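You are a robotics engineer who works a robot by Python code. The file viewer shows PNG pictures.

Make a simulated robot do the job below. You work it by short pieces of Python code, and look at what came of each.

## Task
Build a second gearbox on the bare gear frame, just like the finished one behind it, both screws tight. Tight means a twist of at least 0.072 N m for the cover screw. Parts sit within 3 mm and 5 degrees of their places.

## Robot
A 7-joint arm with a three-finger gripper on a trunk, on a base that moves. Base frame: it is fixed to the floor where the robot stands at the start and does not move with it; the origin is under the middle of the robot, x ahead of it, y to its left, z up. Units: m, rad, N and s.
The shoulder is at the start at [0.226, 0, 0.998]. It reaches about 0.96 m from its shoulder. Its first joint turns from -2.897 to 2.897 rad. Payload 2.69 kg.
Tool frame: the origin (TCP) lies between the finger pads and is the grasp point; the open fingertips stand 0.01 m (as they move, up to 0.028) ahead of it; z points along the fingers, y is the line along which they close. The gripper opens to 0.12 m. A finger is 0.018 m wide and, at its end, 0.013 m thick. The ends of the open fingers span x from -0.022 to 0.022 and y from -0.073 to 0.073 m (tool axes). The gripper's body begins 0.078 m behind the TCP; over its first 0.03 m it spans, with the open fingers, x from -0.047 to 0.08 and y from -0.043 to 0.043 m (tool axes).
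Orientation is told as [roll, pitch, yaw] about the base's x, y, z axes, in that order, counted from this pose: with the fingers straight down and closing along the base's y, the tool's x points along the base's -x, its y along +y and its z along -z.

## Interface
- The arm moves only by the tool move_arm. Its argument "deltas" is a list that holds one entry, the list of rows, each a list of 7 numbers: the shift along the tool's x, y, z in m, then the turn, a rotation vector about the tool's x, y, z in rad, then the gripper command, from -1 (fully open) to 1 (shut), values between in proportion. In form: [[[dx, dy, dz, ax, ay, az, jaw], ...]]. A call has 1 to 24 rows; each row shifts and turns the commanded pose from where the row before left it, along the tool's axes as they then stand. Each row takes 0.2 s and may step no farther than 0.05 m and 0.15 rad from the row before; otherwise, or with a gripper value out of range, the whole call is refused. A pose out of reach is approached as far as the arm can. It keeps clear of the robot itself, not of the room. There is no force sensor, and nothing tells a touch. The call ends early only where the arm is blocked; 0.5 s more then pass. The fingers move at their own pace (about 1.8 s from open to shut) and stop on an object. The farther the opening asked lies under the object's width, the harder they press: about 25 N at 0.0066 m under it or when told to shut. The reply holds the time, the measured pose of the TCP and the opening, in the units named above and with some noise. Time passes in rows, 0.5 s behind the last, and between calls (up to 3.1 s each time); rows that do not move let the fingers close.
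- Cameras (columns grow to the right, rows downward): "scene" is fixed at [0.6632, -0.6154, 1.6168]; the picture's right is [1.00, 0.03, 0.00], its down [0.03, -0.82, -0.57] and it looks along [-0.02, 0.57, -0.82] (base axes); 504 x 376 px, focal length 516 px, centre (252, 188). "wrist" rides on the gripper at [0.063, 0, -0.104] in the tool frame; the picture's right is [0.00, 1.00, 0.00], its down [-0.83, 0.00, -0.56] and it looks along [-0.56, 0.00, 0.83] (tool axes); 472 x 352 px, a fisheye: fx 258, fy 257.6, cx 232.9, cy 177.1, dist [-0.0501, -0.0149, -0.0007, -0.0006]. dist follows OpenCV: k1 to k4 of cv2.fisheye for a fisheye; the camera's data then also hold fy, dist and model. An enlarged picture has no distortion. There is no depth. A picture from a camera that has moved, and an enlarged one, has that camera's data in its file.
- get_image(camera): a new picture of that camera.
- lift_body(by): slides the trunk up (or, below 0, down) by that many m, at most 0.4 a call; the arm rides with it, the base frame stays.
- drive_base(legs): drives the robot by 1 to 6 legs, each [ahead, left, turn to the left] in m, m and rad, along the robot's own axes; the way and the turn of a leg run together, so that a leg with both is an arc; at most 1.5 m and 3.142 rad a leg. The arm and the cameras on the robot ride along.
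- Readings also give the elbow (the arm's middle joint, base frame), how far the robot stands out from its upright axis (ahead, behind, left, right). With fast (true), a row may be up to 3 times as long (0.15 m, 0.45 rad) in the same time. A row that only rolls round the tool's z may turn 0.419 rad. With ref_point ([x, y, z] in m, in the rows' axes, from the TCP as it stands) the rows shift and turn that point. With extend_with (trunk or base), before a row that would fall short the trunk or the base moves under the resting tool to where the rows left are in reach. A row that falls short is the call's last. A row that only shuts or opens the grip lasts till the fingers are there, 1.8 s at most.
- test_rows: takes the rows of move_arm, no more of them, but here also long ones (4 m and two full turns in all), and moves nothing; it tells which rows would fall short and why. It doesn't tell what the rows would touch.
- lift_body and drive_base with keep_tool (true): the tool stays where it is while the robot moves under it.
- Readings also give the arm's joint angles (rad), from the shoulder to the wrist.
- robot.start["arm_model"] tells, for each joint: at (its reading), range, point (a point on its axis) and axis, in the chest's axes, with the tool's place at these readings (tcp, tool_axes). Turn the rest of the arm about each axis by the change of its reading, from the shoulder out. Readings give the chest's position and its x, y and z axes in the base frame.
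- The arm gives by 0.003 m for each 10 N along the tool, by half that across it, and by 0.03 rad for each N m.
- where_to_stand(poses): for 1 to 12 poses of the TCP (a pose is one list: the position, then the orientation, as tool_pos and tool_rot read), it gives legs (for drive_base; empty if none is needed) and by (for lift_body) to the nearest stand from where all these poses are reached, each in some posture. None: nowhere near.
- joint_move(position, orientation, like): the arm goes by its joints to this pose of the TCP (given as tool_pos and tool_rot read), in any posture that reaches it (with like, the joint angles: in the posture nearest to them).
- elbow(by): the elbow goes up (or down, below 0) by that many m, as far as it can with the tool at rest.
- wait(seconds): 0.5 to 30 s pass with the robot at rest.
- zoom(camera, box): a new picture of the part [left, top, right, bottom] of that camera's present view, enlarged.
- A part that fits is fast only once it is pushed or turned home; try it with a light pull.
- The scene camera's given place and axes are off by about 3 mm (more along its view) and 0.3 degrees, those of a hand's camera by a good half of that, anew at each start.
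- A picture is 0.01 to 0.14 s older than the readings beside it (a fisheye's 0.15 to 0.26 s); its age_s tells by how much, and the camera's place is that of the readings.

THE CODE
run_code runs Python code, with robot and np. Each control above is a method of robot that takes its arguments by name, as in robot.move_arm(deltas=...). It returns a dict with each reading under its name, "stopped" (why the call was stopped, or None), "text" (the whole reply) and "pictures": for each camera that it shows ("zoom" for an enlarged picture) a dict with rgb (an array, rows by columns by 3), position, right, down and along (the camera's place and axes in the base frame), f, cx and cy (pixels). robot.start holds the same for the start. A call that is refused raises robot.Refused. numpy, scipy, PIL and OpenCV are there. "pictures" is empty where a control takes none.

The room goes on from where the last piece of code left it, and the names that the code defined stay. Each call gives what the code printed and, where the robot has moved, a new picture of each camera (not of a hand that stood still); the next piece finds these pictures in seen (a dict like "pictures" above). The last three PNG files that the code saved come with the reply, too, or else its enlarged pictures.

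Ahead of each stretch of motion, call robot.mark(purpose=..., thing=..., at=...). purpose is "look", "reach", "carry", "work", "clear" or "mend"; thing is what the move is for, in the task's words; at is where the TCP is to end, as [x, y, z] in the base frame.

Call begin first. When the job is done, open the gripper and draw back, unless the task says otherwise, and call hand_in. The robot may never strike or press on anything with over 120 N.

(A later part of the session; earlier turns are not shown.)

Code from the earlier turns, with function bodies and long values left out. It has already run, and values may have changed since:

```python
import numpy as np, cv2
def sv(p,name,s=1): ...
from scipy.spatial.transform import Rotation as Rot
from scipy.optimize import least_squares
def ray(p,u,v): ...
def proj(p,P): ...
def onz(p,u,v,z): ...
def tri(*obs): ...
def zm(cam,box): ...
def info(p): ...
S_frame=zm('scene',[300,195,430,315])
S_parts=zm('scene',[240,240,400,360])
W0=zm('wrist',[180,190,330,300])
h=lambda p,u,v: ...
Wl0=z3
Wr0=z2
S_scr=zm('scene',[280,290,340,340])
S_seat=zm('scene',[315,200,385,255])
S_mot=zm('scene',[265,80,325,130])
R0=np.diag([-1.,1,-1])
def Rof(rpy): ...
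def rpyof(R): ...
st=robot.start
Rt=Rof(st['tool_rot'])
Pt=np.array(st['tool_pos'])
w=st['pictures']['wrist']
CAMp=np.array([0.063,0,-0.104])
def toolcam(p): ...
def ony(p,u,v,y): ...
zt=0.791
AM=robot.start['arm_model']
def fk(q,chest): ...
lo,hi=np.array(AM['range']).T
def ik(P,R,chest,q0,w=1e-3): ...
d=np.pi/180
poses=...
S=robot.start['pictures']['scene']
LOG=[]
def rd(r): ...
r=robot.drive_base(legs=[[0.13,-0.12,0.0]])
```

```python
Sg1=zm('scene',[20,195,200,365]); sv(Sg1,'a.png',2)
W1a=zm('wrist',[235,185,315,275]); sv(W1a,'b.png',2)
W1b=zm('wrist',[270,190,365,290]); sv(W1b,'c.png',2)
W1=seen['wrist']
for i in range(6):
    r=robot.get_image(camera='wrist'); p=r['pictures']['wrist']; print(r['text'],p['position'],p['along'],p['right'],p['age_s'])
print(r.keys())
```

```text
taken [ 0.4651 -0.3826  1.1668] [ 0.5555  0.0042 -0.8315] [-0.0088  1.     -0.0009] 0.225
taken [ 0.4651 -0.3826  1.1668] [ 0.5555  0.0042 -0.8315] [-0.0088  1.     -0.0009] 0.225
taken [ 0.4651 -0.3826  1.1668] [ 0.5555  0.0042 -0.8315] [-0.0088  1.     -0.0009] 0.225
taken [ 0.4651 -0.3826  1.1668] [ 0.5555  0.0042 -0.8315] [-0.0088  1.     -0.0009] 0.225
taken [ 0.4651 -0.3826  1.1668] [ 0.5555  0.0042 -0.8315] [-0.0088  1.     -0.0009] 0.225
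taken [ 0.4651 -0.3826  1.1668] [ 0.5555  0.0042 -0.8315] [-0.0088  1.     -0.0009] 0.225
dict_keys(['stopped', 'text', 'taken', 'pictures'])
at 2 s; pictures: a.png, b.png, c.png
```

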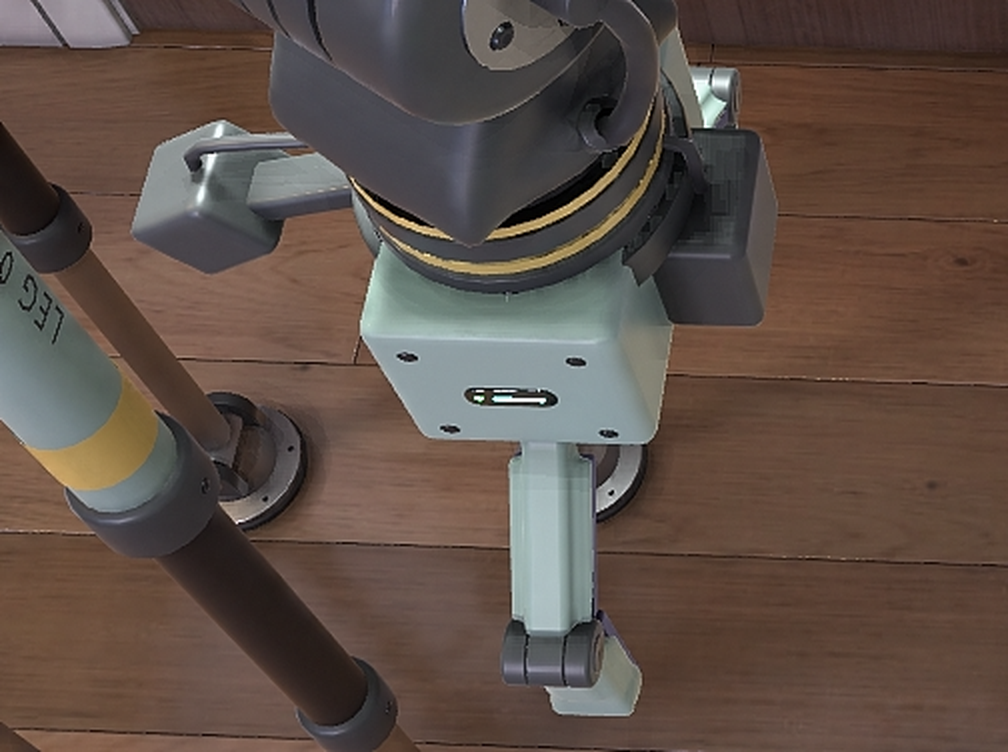

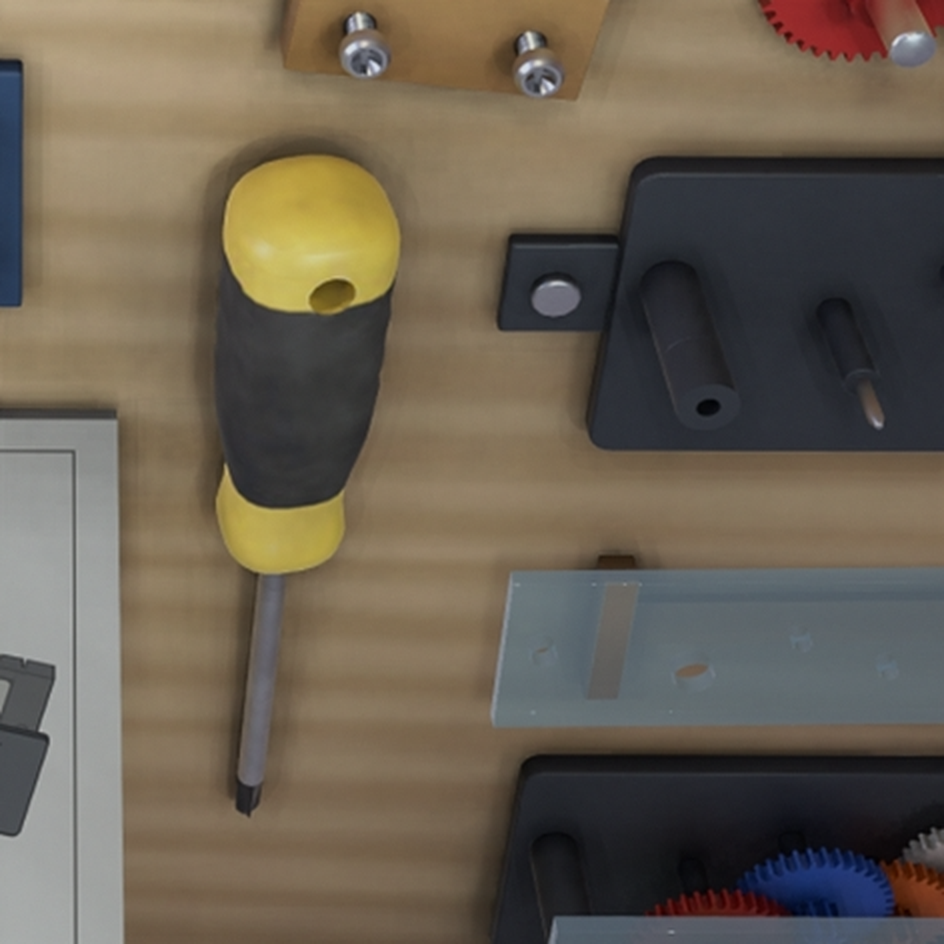

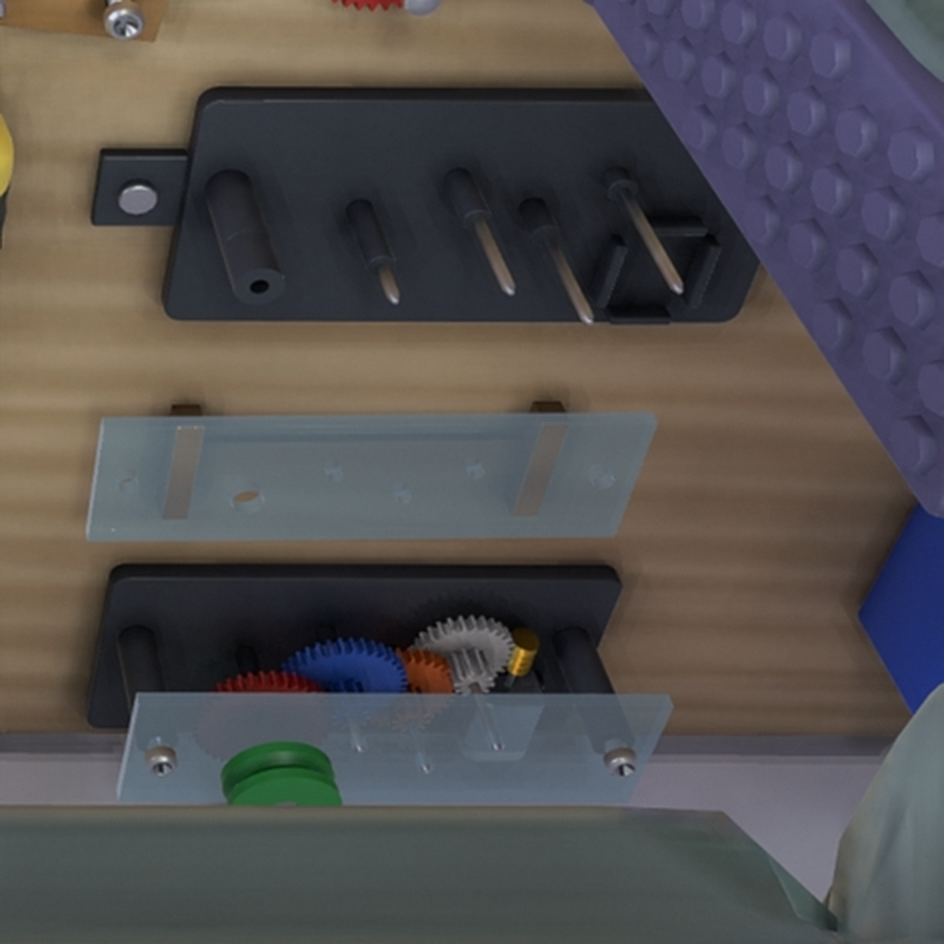

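```python
from scipy.spatial.transform import Slerp
class C: pass
cur=C(); cur.P=np.array([0.5281,-0.3823,1.0628]); cur.R=Rof([0,0,0.005]); cur.w=0.12
def jaw(w): return float(np.clip(1-w/0.06,-1,1))
def RY(yawdeg): return Rof([0,0,yawdeg*d])
def torows(poses,P,R):
    rows=[]
    for Pn,Rn,w in poses:
        rows.append([*map(float,R.T@(Pn-P)),*map(float,Rot.from_matrix(R.T@Rn).as_rotvec()),jaw(w)]); P,R=Pn,Rn
    return rows
def send(poses,verbose=True,**kw):
    r=None
    for i in range(0,len(poses),24):
        ch=poses[i:i+24]
        r=robot.move_arm(deltas=[torows(ch,cur.P,cur.R)],**kw)
        cur.P,cur.R,cur.w=ch[-1][0].copy(),ch[-1][1].copy(),ch[-1][2]
        P,R=rd(r); LOG[-1]['cmdP']=cur.P.copy(); LOG[-1]['cmdR']=cur.R.copy()
        if r['stopped']: print('STOPPED',r['text']); break
    if verbose: print('t',r['t'],'cmd',cur.P,'err mm',np.round((P-cur.P)*1e3,1),'rot err',Rot.from_matrix(R@cur.R.T).as_rotvec().round(4),'open',r['opening'],'q',r['joint angles'],'elbow',r['elbow'],'chest',r['chest position'])
    return r
def path(pts,R1=None,w=None,dyaw=None,vmax=0.045,wmax=0.14,blend=0.03,rs=(0,1),ws=(0,1),nmin=2,P0=None,R0_=None,w0=None):
    """smooth path through pts (corners rounded); turn spread over the part rs of it"""
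    P0=cur.P if P0 is None else P0; Ra=cur.R if R0_ is None else R0_; w0=cur.w if w0 is None else w0
    w=w0 if w is None else w
    pts=[P0]+[np.array(p,float) for p in pts]; dense=[pts[0]]
    for i in range(1,len(pts)-1):
        a,b,c=pts[i-1],pts[i],pts[i+1]; la,lc=np.linalg.norm(b-a),np.linalg.norm(c-b); rr=min(blend,la/2,lc/2)
        s,e=b+(a-b)/la*rr,b+(c-b)/lc*rr
        for t in np.linspace(0,1,12): dense.append((1-t)**2*s+2*t*(1-t)*b+t*t*e)
    dense.append(pts[-1]); dense=np.array(dense)
    L=np.r_[0,np.cumsum(np.linalg.norm(np.diff(dense,axis=0),axis=1))]
    if dyaw is not None:
        Rz=Rot.from_rotvec([0,0,dyaw*d]).as_matrix(); rv2=np.zeros(3) if R1 is None else Rot.from_matrix((Rz@Ra).T@R1).as_rotvec()
        Rf=lambda f: Rot.from_rotvec([0,0,dyaw*d*f]).as_matrix()@Ra@Rot.from_rotvec(rv2*f).as_matrix()
    else:
        rv=np.zeros(3) if R1 is None else Rot.from_matrix(Ra.T@R1).as_rotvec()
        Rf=lambda f: Ra@Rot.from_rotvec(rv*f).as_matrix()
    for n in range(nmin,200):
        v=np.minimum(1,np.minimum(np.arange(1,n+1),np.arange(n,0,-1))/2.5); s=np.cumsum(v)/v.sum()
        out=[(np.array([np.interp(x*L[-1],L,dense[:,k]) for k in range(3)]),Rf(np.clip((x-rs[0])/(rs[1]-rs[0]),0,1)),w0+(w-w0)*np.clip((x-ws[0])/(ws[1]-ws[0]),0,1)) for x in s]
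        rows=np.array(torows(out,P0,Ra))
        if np.linalg.norm(rows[:,:3],axis=1).max()<=vmax and np.linalg.norm(rows[:,3:6],axis=1).max()<=wmax: return out
def hold(n,w=None): return [(cur.P.copy(),cur.R.copy(),cur.w if w is None else w)]*n
def test(poses): print(len(poses),robot.test_rows(deltas=[torows(poses[:24],cur.P,cur.R)])['text'])
pp=path([[0.738,0.142,0.885]],RY(11),w=0.04)
test(pp)
r=send(pp)
print(r['text'])
```

```text
15 every row is in reach
t 5.6 cmd [0.738 0.142 0.885] err mm [ 2.7  2.5 -0.1] rot err [-0.0017  0.0037 -0.003 ] open 0.0397 q [-1.543, 1.712, 1.349, 1.874, 1.365, 1.738, 2.592] elbow [0.3962, 0.2355, 1.0537] chest [0.2547, -0.1174, 0.9957]
t: 5.6
tool_pos: [0.7407, 0.1445, 0.8849]
tool_rot: [-0.001, 0.004, 0.189]
opening: 0.0397
joint angles: [-1.543, 1.712, 1.349, 1.874, 1.365, 1.738, 2.592]
elbow: [0.3962, 0.2355, 1.0537]
joints allow a turn about the tool's z of: [0.349, -2.793]
trunk travel left (down, up): [-0.575, 0.038]
robot x, y, heading: [0.1261, -0.1197, 0.003]
stands out: [0.662, 0.306, 0.42, 0.306]
chest position: [0.2547, -0.1174, 0.9957]
chest axes: [[1.0, 0.0043, 0.0], [-0.0043, 1.0, 0.0001], [0.0, -0.0001, 1.0]]
at 6 s; pictures: scene, wrist
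```

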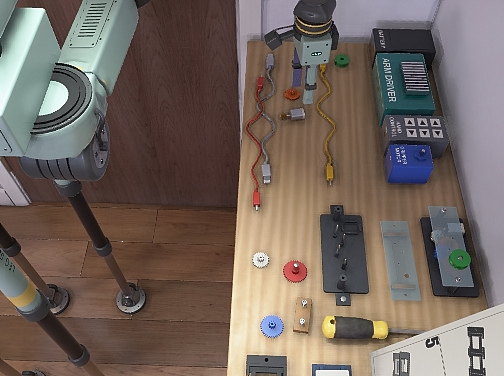

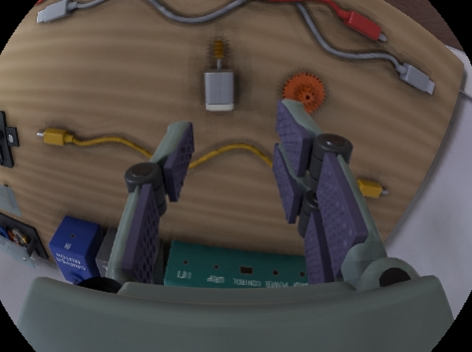

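```python
W2=seen['wrist']; print(info(W2))
W2m=zm('wrist',[175,35,265,125]); sv(W2m,'a.png',2)
W2f=zm('wrist',[150,65,340,235]); sv(W2f,'b.png',2)
S2g=zm('scene',[265,50,355,130]); sv(S2g,'c.png',2)
print(info(W2m))
```

```text
{'position': array([0.679 , 0.1322, 0.9887]), 'right': array([-0.1919,  0.9814, -0.003 ]), 'down': array([0.8179, 0.1617, 0.5522]), 'along': array([ 0.5424,  0.1035, -0.8337]), 'f': 258.0, 'cx': 232.9, 'cy': 177.1, 'fy': 257.6, 'dist': array([-0.0501, -0.0149, -0.0007, -0.0006]), 'model': 'fisheye', 'age_s': 0.219, 'rgb': (352, 472, 3)}
{'position': array([0.679 , 0.1322, 0.9887]), 'right': array([-0.1919,  0.9814, -0.003 ]), 'down': array([0.8179, 0.1617, 0.5522]), 'along': array([ 0.5424,  0.1035, -0.8337]), 'f': 1076.3, 'cx': 299.9, 'cy': 693.4, 'age_s': 0.219, 'rgb': (472, 472, 3)}
at 6 s; pictures: a.png, b.png, c.png
```

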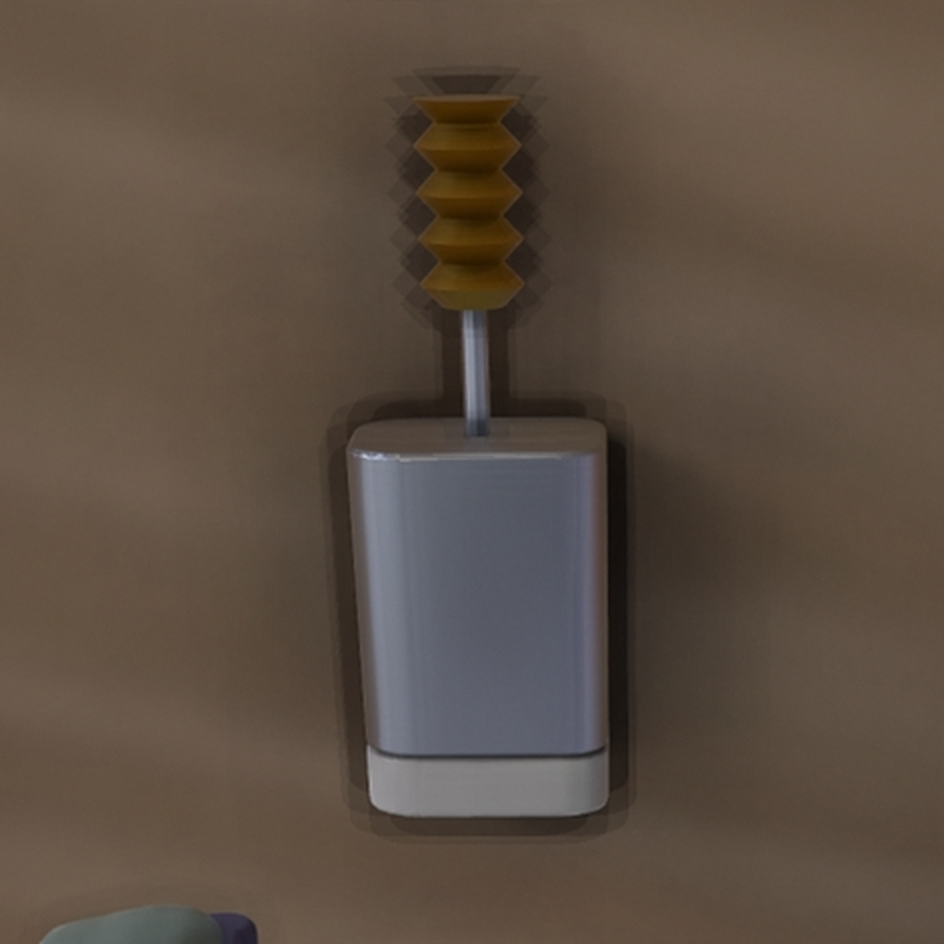

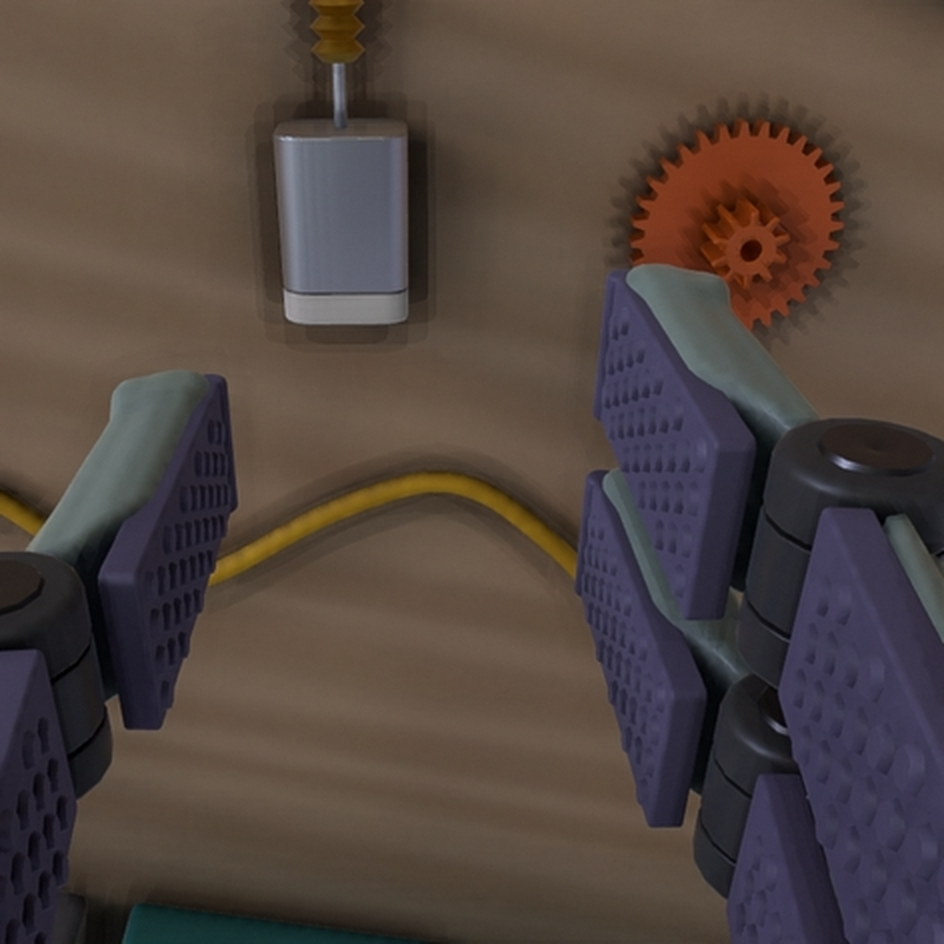

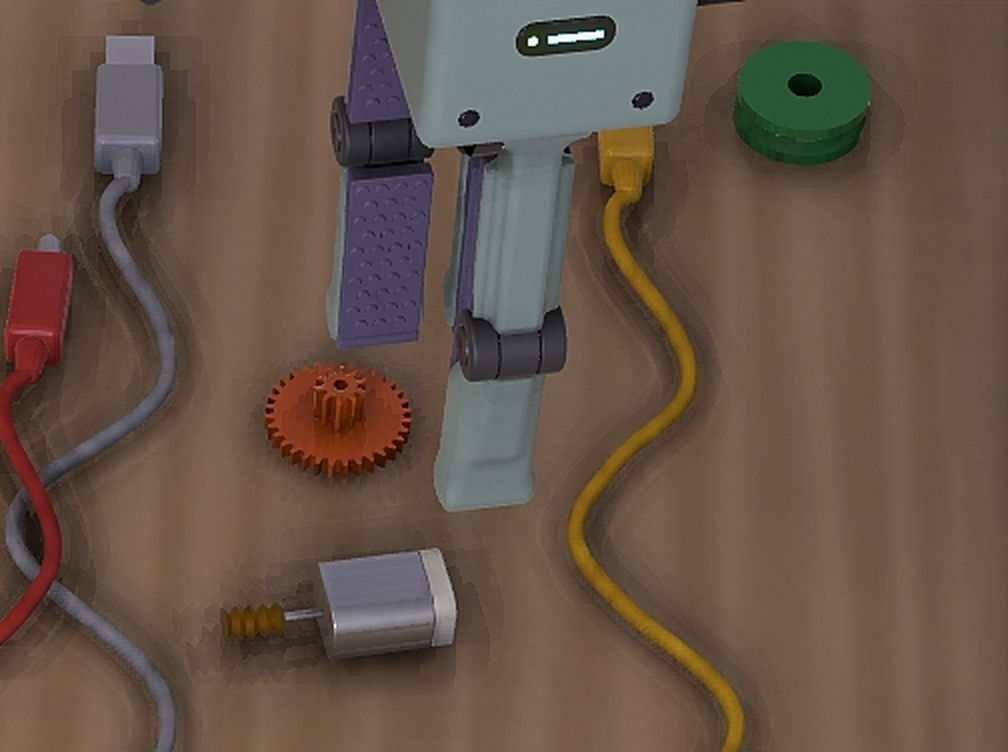

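```python
h=lambda p,u,v:(p,u/2,v/2)
CAMR=np.array([[0,1.,0],[-0.8317,0,-0.5552],[-0.5552,0,0.8317]]).T  # columns right,down,along in tool
def orth(M):
    U,_,Vt=np.linalg.svd(M); return U@Vt
CAMR=orth(CAMR)
def camM(p): return orth(np.array([p['right'],p['down'],p['along']]).T)
def nrm(p,u,v):
    o,dd=ray(p,u,v); c=np.linalg.solve(np.array([p['right'],p['down'],p['along']]).T,dd); return c/np.linalg.norm(c)
VIEWS={}  # name -> prior tool pose
def addview(name,p,sp=0.0012,sr=0.002):
    Rt=camM(p)@CAMR.T; VIEWS[name]=dict(P=np.array(p['position'])-Rt@CAMp,R=Rt,sp=sp,sr=sr)
OBS=[]; PTS={}; PRI={}; EXTRA=[]
def ob(view,p,name,U,V,s=1.0,tool=None):
    """U,V in the twice-enlarged picture; view 'S' for scene. tool: view whose tool frame holds the point"""
    OBS.append(dict(view=view,name=name,d=nrm(p,U/2,V/2),s=s/p['f'],tool=tool))
def rvm(v): return Rot.from_rotvec(v).as_matrix()
SP=np.array(S['position']); SM=camM(S)
SOL=dict(S=np.zeros(6),W=np.zeros(6),V={})
def toolpose(v,sol=None):
    sol=sol or SOL; x=sol['V'].get(v,np.zeros(6)); return VIEWS[v]['P']+x[:3],rvm(x[3:])@VIEWS[v]['R']
def wcam(sol=None):
    sol=sol or SOL; return CAMp+sol['W'][:3],rvm(sol['W'][3:])@CAMR
def campose(v,sol=None):
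    sol=sol or SOL
    if v=='S': return SP+sol['S'][:3],rvm(sol['S'][3:])@SM
    if v=='T': return wcam(sol)
    P,R=toolpose(v,sol); c,M=wcam(sol); return P+R@c,R@M
def fix(p,v):
    o,M=campose(v); q=dict(p); q['position']=o; q['right'],q['down'],q['along']=M.T; return q
def solve(verbose=True,thr=2.5):
    vs=list(VIEWS); names=sorted({o['name'] for o in OBS}|set(PRI))
    for n in names:
        if n not in PTS:
            if n in PRI: PTS[n]=np.array(PRI[n][0],float); continue
            A=np.eye(3)*1e-6;b=np.array([0.8,0,0.8])*1e-6
            for o in OBS:
                if o['name']==n:
                    c,M=campose(o['view']);dd=M@o['d']
                    if o['tool']: P,R=toolpose(o['tool']);c=R.T@(c-P);dd=R.T@dd
                    Q=np.eye(3)-np.outer(dd,dd);A+=Q;b+=Q@c
            PTS[n]=np.linalg.solve(A,b)
    x0=np.r_[SOL['S'],SOL['W'],np.concatenate([SOL['V'].get(v,np.zeros(6)) for v in vs]),np.concatenate([PTS[n] for n in names])]
    def unpack(x):
        sol=dict(S=x[:6],W=x[6:12],V={v:x[12+6*i:18+6*i] for i,v in enumerate(vs)}); k=12+6*len(vs)
        return sol,{n:x[k+3*i:k+3+3*i] for i,n in enumerate(names)}
    D=np.array([o['d'] for o in OBS]); e1=np.cross(D,[0,1,0]); e1/=np.linalg.norm(e1,axis=1)[:,None]; e2=np.cross(D,e1); sg=np.array([o['s'] for o in OBS])
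    def res(x):
        sol,pts=unpack(x); cp={v:campose(v,sol) for v in vs+['S','T']}; tp={v:toolpose(v,sol) for v in vs}
        X=np.array([cp[o['view']][1].T@((pts[o['name']] if not o['tool'] else tp[o['tool']][0]+tp[o['tool']][1]@pts[o['name']])-cp[o['view']][0]) for o in OBS])
        X/=np.linalg.norm(X,axis=1)[:,None]
        r=[np.stack([(X*e1).sum(1)/sg,(X*e2).sum(1)/sg],1).ravel(),(SM.T@sol['S'][:3])/np.array([.003,.003,.005]),sol['S'][3:]/0.005,sol['W'][:3]/0.002,sol['W'][3:]/0.003]
        for v in vs: r+= [sol['V'][v][:3]/VIEWS[v]['sp'],sol['V'][v][3:]/VIEWS[v]['sr']]
        for n in names:
            if n in PRI: r.append((pts[n]-PRI[n][0])/np.array(PRI[n][1]))
        for f in EXTRA: r.append(np.atleast_1d(f(pts,tp,cp)))
        return np.concatenate(r)
    s=least_squares(res,x0,x_scale=1e-3,loss='soft_l1',f_scale=2.0,max_nfev=40)
    sol,pts=unpack(s.x); SOL.update(sol); PTS.update(pts)
    global COV,CIDX
    COV=np.linalg.pinv(s.jac.T@s.jac); CIDX={n:12+6*len(vs)+3*i for i,n in enumerate(names)}; CIDX.update({'@'+v:12+6*i for i,v in enumerate(vs)})
    rr=np.linalg.norm(s.fun[:2*len(OBS)].reshape(-1,2),axis=1)
    if verbose:
        print('rms',np.sqrt((rr**2).mean()).round(2),'S',SOL['S'],'W',SOL['W'])
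        print('outliers',[(o['view'],o['name'],round(float(e),1)) for o,e in zip(OBS,rr) if e>thr])
    return s
def show(*ns):
    for n in ns or sorted(PTS):
        i=CIDX[n]; print(n,PTS[n],'sd mm',(np.sqrt(np.diag(COV)[i:i+3])*1e3).round(2))
addview('v0',W0); addview('v1',W1); addview('v2',W2)
for n,a,b in [('post+',(S_seat,345,121),(W0,704,568)),('post-',(S_frame,367,518),(W0,352,568)),
  ('pin1',(S_seat,335,342),(W0,612,572)),('pin2',(S_seat,428,471),(W0,560,589)),('pin3',(S_seat,360,618),(W0,507,573)),('pin4',(S_frame,385,404),(W0,443,573)),
  ('rivet-',(S_frame,369,651),(W0,294,499)),('white0',(S_parts,132,108),(W0,493,251)),('blue0',(S_parts,204,525),(W0,150,296)),('red0',(S_parts,355,155),(W0,430,406)),
  ('s1',(S_scr,421,181),(W0,256,412)),('s2',(S_scr,387,466),(W0,167,405))]:
    ob('S',a[0],n,*a[1:],s=1.5); ob('v0',b[0],n,*b[1:],s=1.0)
for n,U,V in [('post-',259,286),('pin4',396,301),('pin3',512,291),('pin2',590,319),('pin1',680,290),('rivet-',137,198)]: ob('v1',W1b,n,U,V)
for n,U,V in [('s2',366,63),('s1',541,79),('red0',912,47)]: ob('v1',W1a,n,U,V,s=1.5)
ob('S',S_mot,'orange0',468,163); ob('v2',W2f,'orange0',751,250)
ob('S',S_mot,'m_shaft',440,528,s=2); ob('v2',W2m,'m_shaft',478,434,s=2)
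ob('S',S_mot,'m_worm',281,548,s=2); ob('v2',W2m,'m_worm',466,98,s=2)
ob('S',S2g,'knA40',340,130,s=1.5,tool='v2'); ob('T',W2f,'knA40',877,447,s=1.5)
solve(); show()
T=lambda p: fix(p,'T')
for uv in [(610,277),(595,415),(585,480),(577,588)]: print(ony(*h(T(W2f),*uv),0.02))
for uv in [(226,380),(238,508)]: print(ony(*h(T(W2f),*uv),-0.02))
```

```text
rms 0.25 S [-0.0012 -0.0003 -0.0005 -0.0017  0.0033  0.0049] W [-0.0006 -0.0001 -0.0002  0.0001 -0.0001  0.0001]
outliers []
blue0 [ 0.6804 -0.3241  0.8092] sd mm [2.53 2.29 3.72]
knA40 [ 0.0237  0.0386 -0.021 ] sd mm [2.38 2.28 3.58]
m_shaft [0.712  0.1284 0.8088] sd mm [2.33 2.27 2.9 ]
m_worm [0.69   0.1239 0.8087] sd mm [2.3  2.27 2.86]
orange0 [0.7161 0.1933 0.8151] sd mm [2.41 2.55 3.54]
pin1 [ 0.7904 -0.1551  0.841 ] sd mm [2.43 2.6  3.5 ]
pin2 [ 0.8011 -0.1732  0.8404] sd mm [2.48 2.58 3.52]
pin3 [ 0.7913 -0.1944  0.8407] sd mm [2.47 2.51 3.49]
pin4 [ 0.8021 -0.2172  0.8335] sd mm [2.67 2.51 3.62]
post+ [ 0.7943 -0.1189  0.8364] sd mm [2.43 2.75 3.63]
post- [ 0.7946 -0.2522  0.8365] sd mm [2.67 2.42 3.59]
red0 [ 0.7189 -0.2254  0.824 ] sd mm [2.45 2.42 3.59]
rivet- [ 0.7985 -0.2746  0.8018] sd mm [2.79 2.43 3.86]
s1 [ 0.7324 -0.2879  0.8157] sd mm [2.48 2.32 3.63]
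s2 [ 0.7282 -0.3203  0.8166] sd mm [2.51 2.28 3.65]
white0 [ 0.6586 -0.2059  0.8096] sd mm [2.4  2.41 3.69]
[0.0301 0.02   0.004 ]
[0.0155 0.02   0.0045]
[0.0069 0.02   0.0065]
[-0.006   0.02    0.0047]
[ 0.0155 -0.02    0.0142]
[-0.0007 -0.02    0.0142]
at 6 s; pictures: none, as the robot has not moved
```

```python
S2f=zm('scene',[282,62,328,110]); sv(S2f,'a.png',2)
W2A=zm('wrist',[255,92,335,172]); sv(W2A,'b.png',2)
W2T=zm('wrist',[130,115,220,205]); sv(W2T,'c.png',2)
print(info(S2f),info(W2A))
```

```text
{'position': array([ 0.6632, -0.6154,  1.6168]), 'right': array([0.9994, 0.0335, 0.    ]), 'down': array([ 0.0275, -0.8224, -0.5683]), 'along': array([-0.019 ,  0.568 , -0.8228]), 'f': 4046.1, 'cx': -163.2, 'cy': 987.0, 'age_s': 0.057, 'rgb': (376, 504, 3)} {'position': array([0.679 , 0.1322, 0.9887]), 'right': array([-0.1919,  0.9814, -0.003 ]), 'down': array([0.8179, 0.1617, 0.5522]), 'along': array([ 0.5424,  0.1035, -0.8337]), 'f': 1321.9, 'cx': -113.6, 'cy': 493.4, 'age_s': 0.219, 'rgb': (472, 472, 3)}
at 6 s; pictures: a.png, b.png, c.png
```

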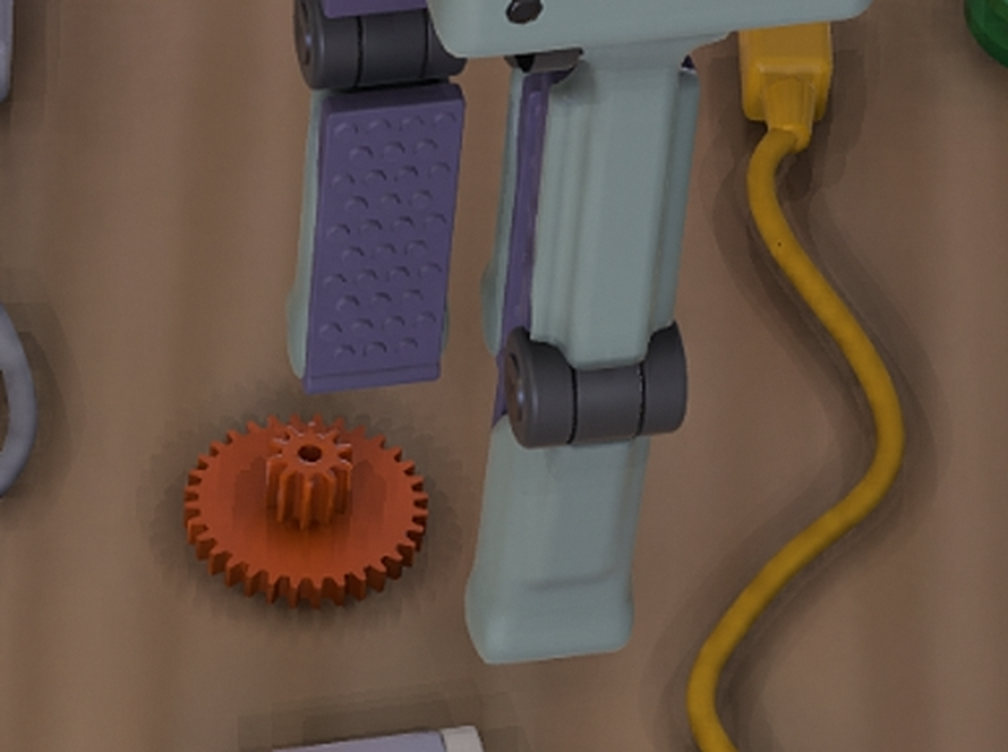

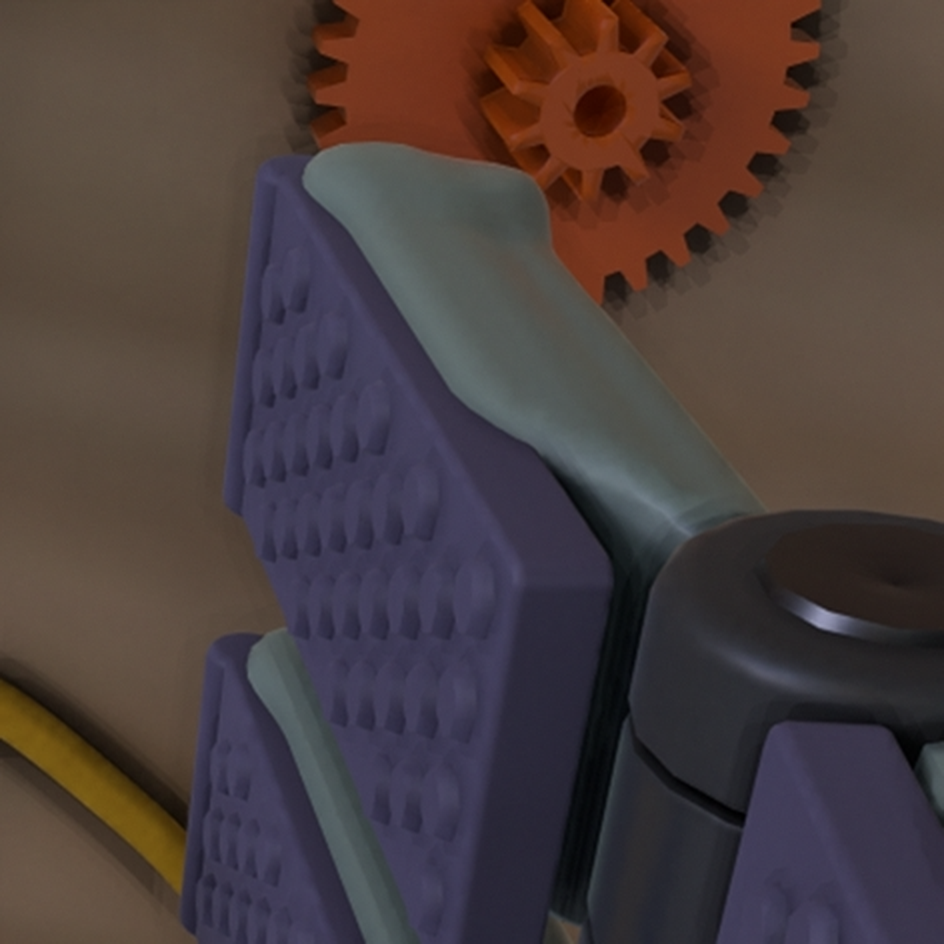

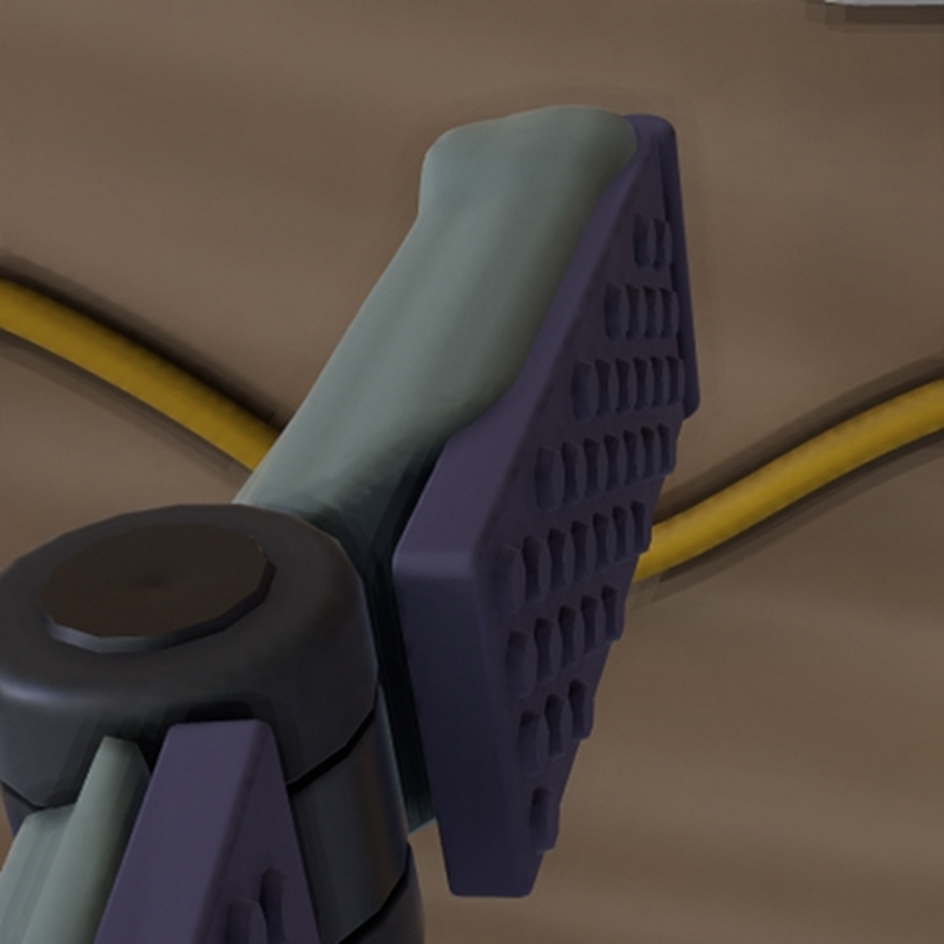

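```python
OBS[:]=[o for o in OBS if o['name']!='knA40']
for n,a,b in [('knA40',(303,38),(W2A,893,580)),('knT40',(513,385),(W2T,157,582)),('tA1',(305,389),(W2A,260,165)),('tA2',(437,378),(W2A,225,505)),('bA1',(330,103),(W2A,518,585))]:
    ob('S',S2f,n,*a,s=2,tool='v2'); ob('T',b[0],n,*b[1:],s=2)
ob('v2',W2A,'orange0',600,110,s=1.5); ob('S',S2f,'orange0',310,453,s=1.5)
solve(); show('knA40','knT40','tA1','tA2','bA1','m_shaft','orange0')
for n,p,uv in [('tT1',W2T,(673,122)),('tT2',W2T,(699,405))]: ob('T',p,n,*uv,s=2)
PTS['tT1']=np.array([.009,-.02,.025]);PTS['tT2']=np.array([-.009,-.02,.025])
def sym40(pts,tp,cp):
    A,Tk=pts['knA40'],pts['knT40']; a1,a2,t1,t2=[pts[k] for k in('tA1','tA2','tT1','tT2')]
    return np.array([A[1]+Tk[1],A[2]-Tk[2],A[0]-Tk[0]-0.013,(a1[0]+a2[0])/2-0.013,t1[0]+t2[0],a1[1]-a2[1],a1[2]-a2[2],a1[1]+t1[1],a1[2]-t1[2],a2[1]+t2[1],a2[2]-t2[2]])/0.0003
EXTRA[:]=[sym40]
solve(); show('knA40','knT40','tA1','tA2','tT1','tT2','bA1','m_shaft','m_worm','orange0'); print(SOL['V'])
```

```text
rms 0.44 S [-0.0012 -0.0007 -0.0005 -0.0006  0.0041  0.0042] W [-0.0005  0.     -0.0002  0.0002 -0.0003 -0.0006]
outliers []
knA40 [ 0.0243  0.038  -0.0221] sd mm [2.23 2.16 3.26]
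knT40 [ 0.0142 -0.0337 -0.0275] sd mm [1.99 1.93 2.21]
tA1 [0.024  0.0239 0.0261] sd mm [2.03 1.89 2.89]
tA2 [0.0059 0.024  0.0267] sd mm [2.12 1.88 2.86]
bA1 [ 0.0239  0.0254 -0.0218] sd mm [2.12 1.94 2.88]
m_shaft [0.7119 0.1283 0.8102] sd mm [2.31 2.27 2.79]
orange0 [0.7158 0.1925 0.8171] sd mm [2.35 2.44 3.23]
rms 0.64 S [-0.0005 -0.0022  0.0005 -0.0001  0.0002  0.0061] W [-0.0032 -0.001  -0.0002  0.0004 -0.0004 -0.0026]
outliers [('S', 'knA40', 3.1)]
knA40 [ 0.0243  0.0343 -0.0277] sd mm [0.54 0.53 2.21]
knT40 [ 0.0116 -0.0344 -0.0278] sd mm [0.54 0.5  2.19]
tA1 [0.0218 0.0227 0.0247] sd mm [0.31 0.34 2.54]
tA2 [0.0041 0.0227 0.0247] sd mm [0.28 0.34 2.54]
tT1 [ 0.0089 -0.0227  0.0247] sd mm [0.27 0.36 2.55]
tT2 [-0.0088 -0.0227  0.0248] sd mm [0.29 0.37 2.54]
bA1 [ 0.0222  0.0238 -0.0239] sd mm [0.59 0.61 2.62]
m_shaft [0.7145 0.1278 0.8112] sd mm [1.31 1.21 2.7 ]
m_worm [0.6928 0.1234 0.811 ] sd mm [1.34 1.2  2.67]
orange0 [0.7181 0.1912 0.819 ] sd mm [1.27 1.47 2.99]
{'v0': array([-0.0001, -0.0002,  0.0002, -0.0005, -0.0001,  0.0004]), 'v1': array([-0.0004,  0.0007,  0.0003,  0.0011, -0.0001, -0.    ]), 'v2': array([ 0.0006, -0.0001, -0.0003, -0.0005,  0.0002, -0.0002])}
at 6 s; pictures: none, as the robot has not moved
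```

```python
PRI['tA1']=([0.022,0.0227,0.0275],[0.001,0.01,0.001])
solve(); show()
zs=PTS['m_shaft'][2]
q=fix(W2m,'v2')
fr=onz(*h(q,476,458),zs+0.0075); re=onz(*h(q,490,816),zs+0.0075); fb=onz(*h(q,478,419),zs-0.0075)
print('front top',fr,'front bottom',fb,'rear',re,np.linalg.norm(fr-re))
l1,r1,l2,r2=[onz(*h(q,*uv),zs+0.003) for uv in [(349,460),(607,460),(367,745),(609,745)]]
print(l1,r1,l2,r2,np.linalg.norm(l1-r1),np.linalg.norm(l2-r2)); ax=(l2+r2-l1-r1); print(np.degrees(np.arctan2(ax[1],ax[0])))
qs=fix(S_mot,'S'); 
print('scene',[onz(*h(qs,*uv),zs+0.0075) for uv in [(433,452),(626,427)]],[onz(*h(qs,*uv),zs-0.006) for uv in [(452,603),(645,580)]])
print(toolpose('v2')[0],rpyof(toolpose('v2')[1]),cur.P,rpyof(cur.R))
qs=fix(S_seat,'S')
for z in [0.81,0.812]: print('seat',[onz(*h(qs,*uv),z) for uv in [(434,292),(596,296),(446,438),(610,441),(408,315),(413,416),(630,322),(637,424)]])
```

```text
rms 0.68 S [-0.0005 -0.002  -0.0001 -0.0011  0.0008  0.0058] W [-0.0028 -0.001   0.0012  0.0005 -0.0002 -0.0021]
outliers [('S', 'knA40', 3.6)]
bA1 [ 0.0222  0.024  -0.0216] sd mm [0.59 0.56 1.46]
blue0 [ 0.683  -0.3242  0.8074] sd mm [1.95 1.29 3.26]
knA40 [ 0.0245  0.0345 -0.0259] sd mm [0.51 0.49 1.27]
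knT40 [ 0.0118 -0.0346 -0.0259] sd mm [0.52 0.46 1.24]
m_shaft [0.7143 0.1279 0.8091] sd mm [1.3  1.21 1.81]
m_worm [0.6924 0.1234 0.809 ] sd mm [1.31 1.2  1.82]
orange0 [0.718  0.1917 0.8165] sd mm [1.27 1.4  1.81]
pin1 [ 0.7932 -0.1544  0.8391] sd mm [1.85 1.77 3.02]
pin2 [ 0.8039 -0.1726  0.8385] sd mm [1.92 1.73 3.04]
pin3 [ 0.7942 -0.1939  0.8388] sd mm [1.92 1.63 3.01]
pin4 [ 0.8049 -0.2168  0.8316] sd mm [2.18 1.62 3.15]
post+ [ 0.7971 -0.1181  0.8345] sd mm [1.82 1.96 3.16]
post- [ 0.7975 -0.2519  0.8346] sd mm [2.19 1.48 3.12]
red0 [ 0.7215 -0.2253  0.8222] sd mm [1.85 1.47 3.13]
rivet- [ 0.8016 -0.2743  0.7998] sd mm [2.32 1.46 3.4 ]
s1 [ 0.7352 -0.2879  0.8139] sd mm [1.92 1.31 3.15]
s2 [ 0.7309 -0.3205  0.8148] sd mm [1.97 1.25 3.16]
tA1 [0.0219 0.0229 0.0271] sd mm [0.29 0.3  0.96]
tA2 [0.0041 0.0229 0.0271] sd mm [0.28 0.3  0.99]
tT1 [ 0.0089 -0.0229  0.0271] sd mm [0.27 0.31 1.  ]
tT2 [-0.0089 -0.0229  0.0272] sd mm [0.28 0.32 1.03]
white0 [ 0.661  -0.2059  0.8078] sd mm [1.72 1.48 3.25]
front top [0.7146 0.1282 0.8166] front bottom [0.7145 0.1275 0.8016] rear [0.741  0.1337 0.8166] 0.02701727033445715
[0.7174 0.1186 0.8121] [0.7136 0.1379 0.8121] [0.7387 0.1229 0.8121] [0.7348 0.1423 0.8121] 0.019599609153960383 0.01973037271549272
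11.542151963039252
scene [array([0.7129, 0.1352, 0.8166]), array([0.7399, 0.141 , 0.8166])] [array([0.7163, 0.1194, 0.8031]), array([0.7434, 0.1247, 0.8031])]
[0.7412 0.1439 0.8842] [-0.0034  0.0038  0.193 ] [0.738 0.142 0.885] [0.    0.    0.192]
seat [array([ 0.8116, -0.1289,  0.81  ]), array([ 0.8331, -0.1287,  0.81  ]), array([ 0.8118, -0.1511,  0.81  ]), array([ 0.8332, -0.1508,  0.81  ]), array([ 0.8079, -0.1326,  0.81  ]), array([ 0.8077, -0.148 ,  0.81  ]), array([ 0.8373, -0.1325,  0.81  ]), array([ 0.837 , -0.1481,  0.81  ])]
seat [array([ 0.8112, -0.1301,  0.812 ]), array([ 0.8326, -0.1299,  0.812 ]), array([ 0.8114, -0.1523,  0.812 ]), array([ 0.8328, -0.1519,  0.812 ]), array([ 0.8076, -0.1338,  0.812 ]), array([ 0.8073, -0.1492,  0.812 ]), array([ 0.8368, -0.1337,  0.812 ]), array([ 0.8365, -0.1492,  0.812 ])]
at 6 s; pictures: none, as the robot has not moved
```

```python
def level(pts,tp,cp):
    z=lambda n:pts[n][2]
    return np.array([z('white0')-z('orange0'),z('blue0')-z('orange0'),z('pin1')-z('pin2'),z('pin3')-z('pin2'),z('post+')-z('post-'),z('s1')-z('s2'),z('m_shaft')-z('m_worm')])/0.0003
EXTRA[:]=[sym40,level]
solve(); show(); print(SOL['V'])
zs=PTS['m_shaft'][2]; q=fix(W2m,'v2')
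fr=onz(*h(q,476,458),zs+0.0075); re=onz(*h(q,490,816),zs+0.0075)
mc=(fr+re)/2; print(mc,np.linalg.norm(fr-re)); P2,R2=toolpose('v2'); print(P2,rpyof(R2), R2.T@(mc-P2))
```

```text
rms 0.83 S [-0.0021  0.0006 -0.0016 -0.0019  0.0032  0.0023] W [-0.002  -0.0009  0.0003  0.0004 -0.0024 -0.    ]
outliers [('S', 'knA40', 4.8)]
bA1 [ 0.022   0.0246 -0.021 ] sd mm [0.59 0.53 1.43]
blue0 [ 0.68   -0.3254  0.8146] sd mm [1.52 1.22 1.77]
knA40 [ 0.0246  0.0349 -0.026 ] sd mm [0.52 0.46 1.26]
knT40 [ 0.0119 -0.035  -0.0261] sd mm [0.53 0.44 1.23]
m_shaft [0.7132 0.1284 0.8083] sd mm [1.19 1.23 1.77]
m_worm [0.6913 0.1239 0.8083] sd mm [1.19 1.22 1.77]
orange0 [0.7172 0.1929 0.8146] sd mm [1.19 1.36 1.75]
pin1 [ 0.79   -0.1576  0.8448] sd mm [1.32 1.23 2.  ]
pin2 [ 0.8003 -0.1759  0.8448] sd mm [1.37 1.22 1.99]
pin3 [ 0.7907 -0.1968  0.8448] sd mm [1.36 1.19 1.99]
pin4 [ 0.8013 -0.2195  0.8378] sd mm [1.65 1.26 2.19]
post+ [ 0.7938 -0.1219  0.8407] sd mm [1.32 1.3  2.07]
post- [ 0.7938 -0.2542  0.8407] sd mm [1.57 1.2  2.07]
red0 [ 0.7187 -0.2277  0.8284] sd mm [1.49 1.19 2.14]
rivet- [ 0.7976 -0.2764  0.8066] sd mm [1.75 1.23 2.32]
s1 [ 0.7319 -0.2898  0.8208] sd mm [1.44 1.13 1.99]
s2 [ 0.7278 -0.3217  0.8209] sd mm [1.49 1.14 1.99]
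tA1 [0.022  0.0231 0.0273] sd mm [0.29 0.28 0.93]
tA2 [0.004  0.0231 0.0274] sd mm [0.28 0.28 0.97]
tT1 [ 0.009  -0.0231  0.0274] sd mm [0.27 0.3  0.97]
tT2 [-0.009  -0.0231  0.0274] sd mm [0.28 0.31 1.01]
white0 [ 0.6586 -0.2084  0.8146] sd mm [1.38 1.14 1.77]
{'v0': array([ 0.0008, -0.0011,  0.0007, -0.0011, -0.0009, -0.0004]), 'v1': array([-0.0003,  0.0005,  0.0005,  0.0011, -0.0003, -0.0003]), 'v2': array([-0.0002,  0.0006, -0.0011, -0.0002,  0.0003, -0.0001])}
[0.7268 0.1314 0.8158] 0.027186348237278325
[0.7404 0.1445 0.8834] [-0.0032  0.004   0.193 ] [ 0.0155 -0.01    0.0677]
at 6 s; pictures: none, as the robot has not moved
```

```python
OBS[:]=[o for o in OBS if not(o['name']=='knA40' and o['view']=='S')]
dP=R2@np.array([0.0115,-0.010,0.048])
tgt=cur.P+dP
robot.mark(purpose='reach',thing='motor',at=list(tgt))
pp=path([tgt+[0,0,0.02],tgt],RY(11.5),w=0.032,vmax=0.02,blend=0.015)
pp+= [(pp[-1][0],pp[-1][1],0.0)]
r=send(pp)
```

```text
t 7.7 cmd [0.7285 0.1298 0.8371] err mm [ 3.2  1.8 -1.4] rot err [-0.0029 -0.0006 -0.0047] open 0.02 q [-1.569, 1.651, 1.424, 1.965, 1.436, 1.676, 2.538] elbow [0.3885, 0.2392, 1.0291] chest [0.2547, -0.1173, 0.9957]
at 8 s; pictures: scene, wrist
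```

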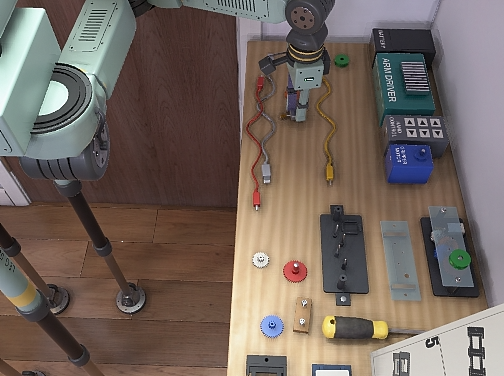

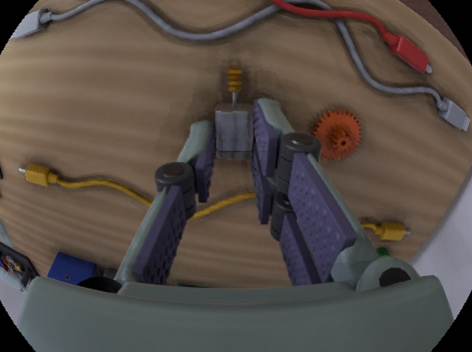

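```python
W3=seen['wrist']; addview('v3',W3)
W3m=zm('wrist',[180,62,290,172]); sv(W3m,'a.png',2)
W3o=zm('wrist',[300,95,380,175]); sv(W3o,'b.png',2)
S3g=zm('scene',[270,85,325,130]); sv(S3g,'c.png',2)
print(VIEWS['v3']['P'],rpyof(VIEWS['v3']['R']))
```

```text
[0.7312 0.1319 0.8366] [-0.0028  0.0022  0.2032]
at 8 s; pictures: a.png, b.png, c.png
```

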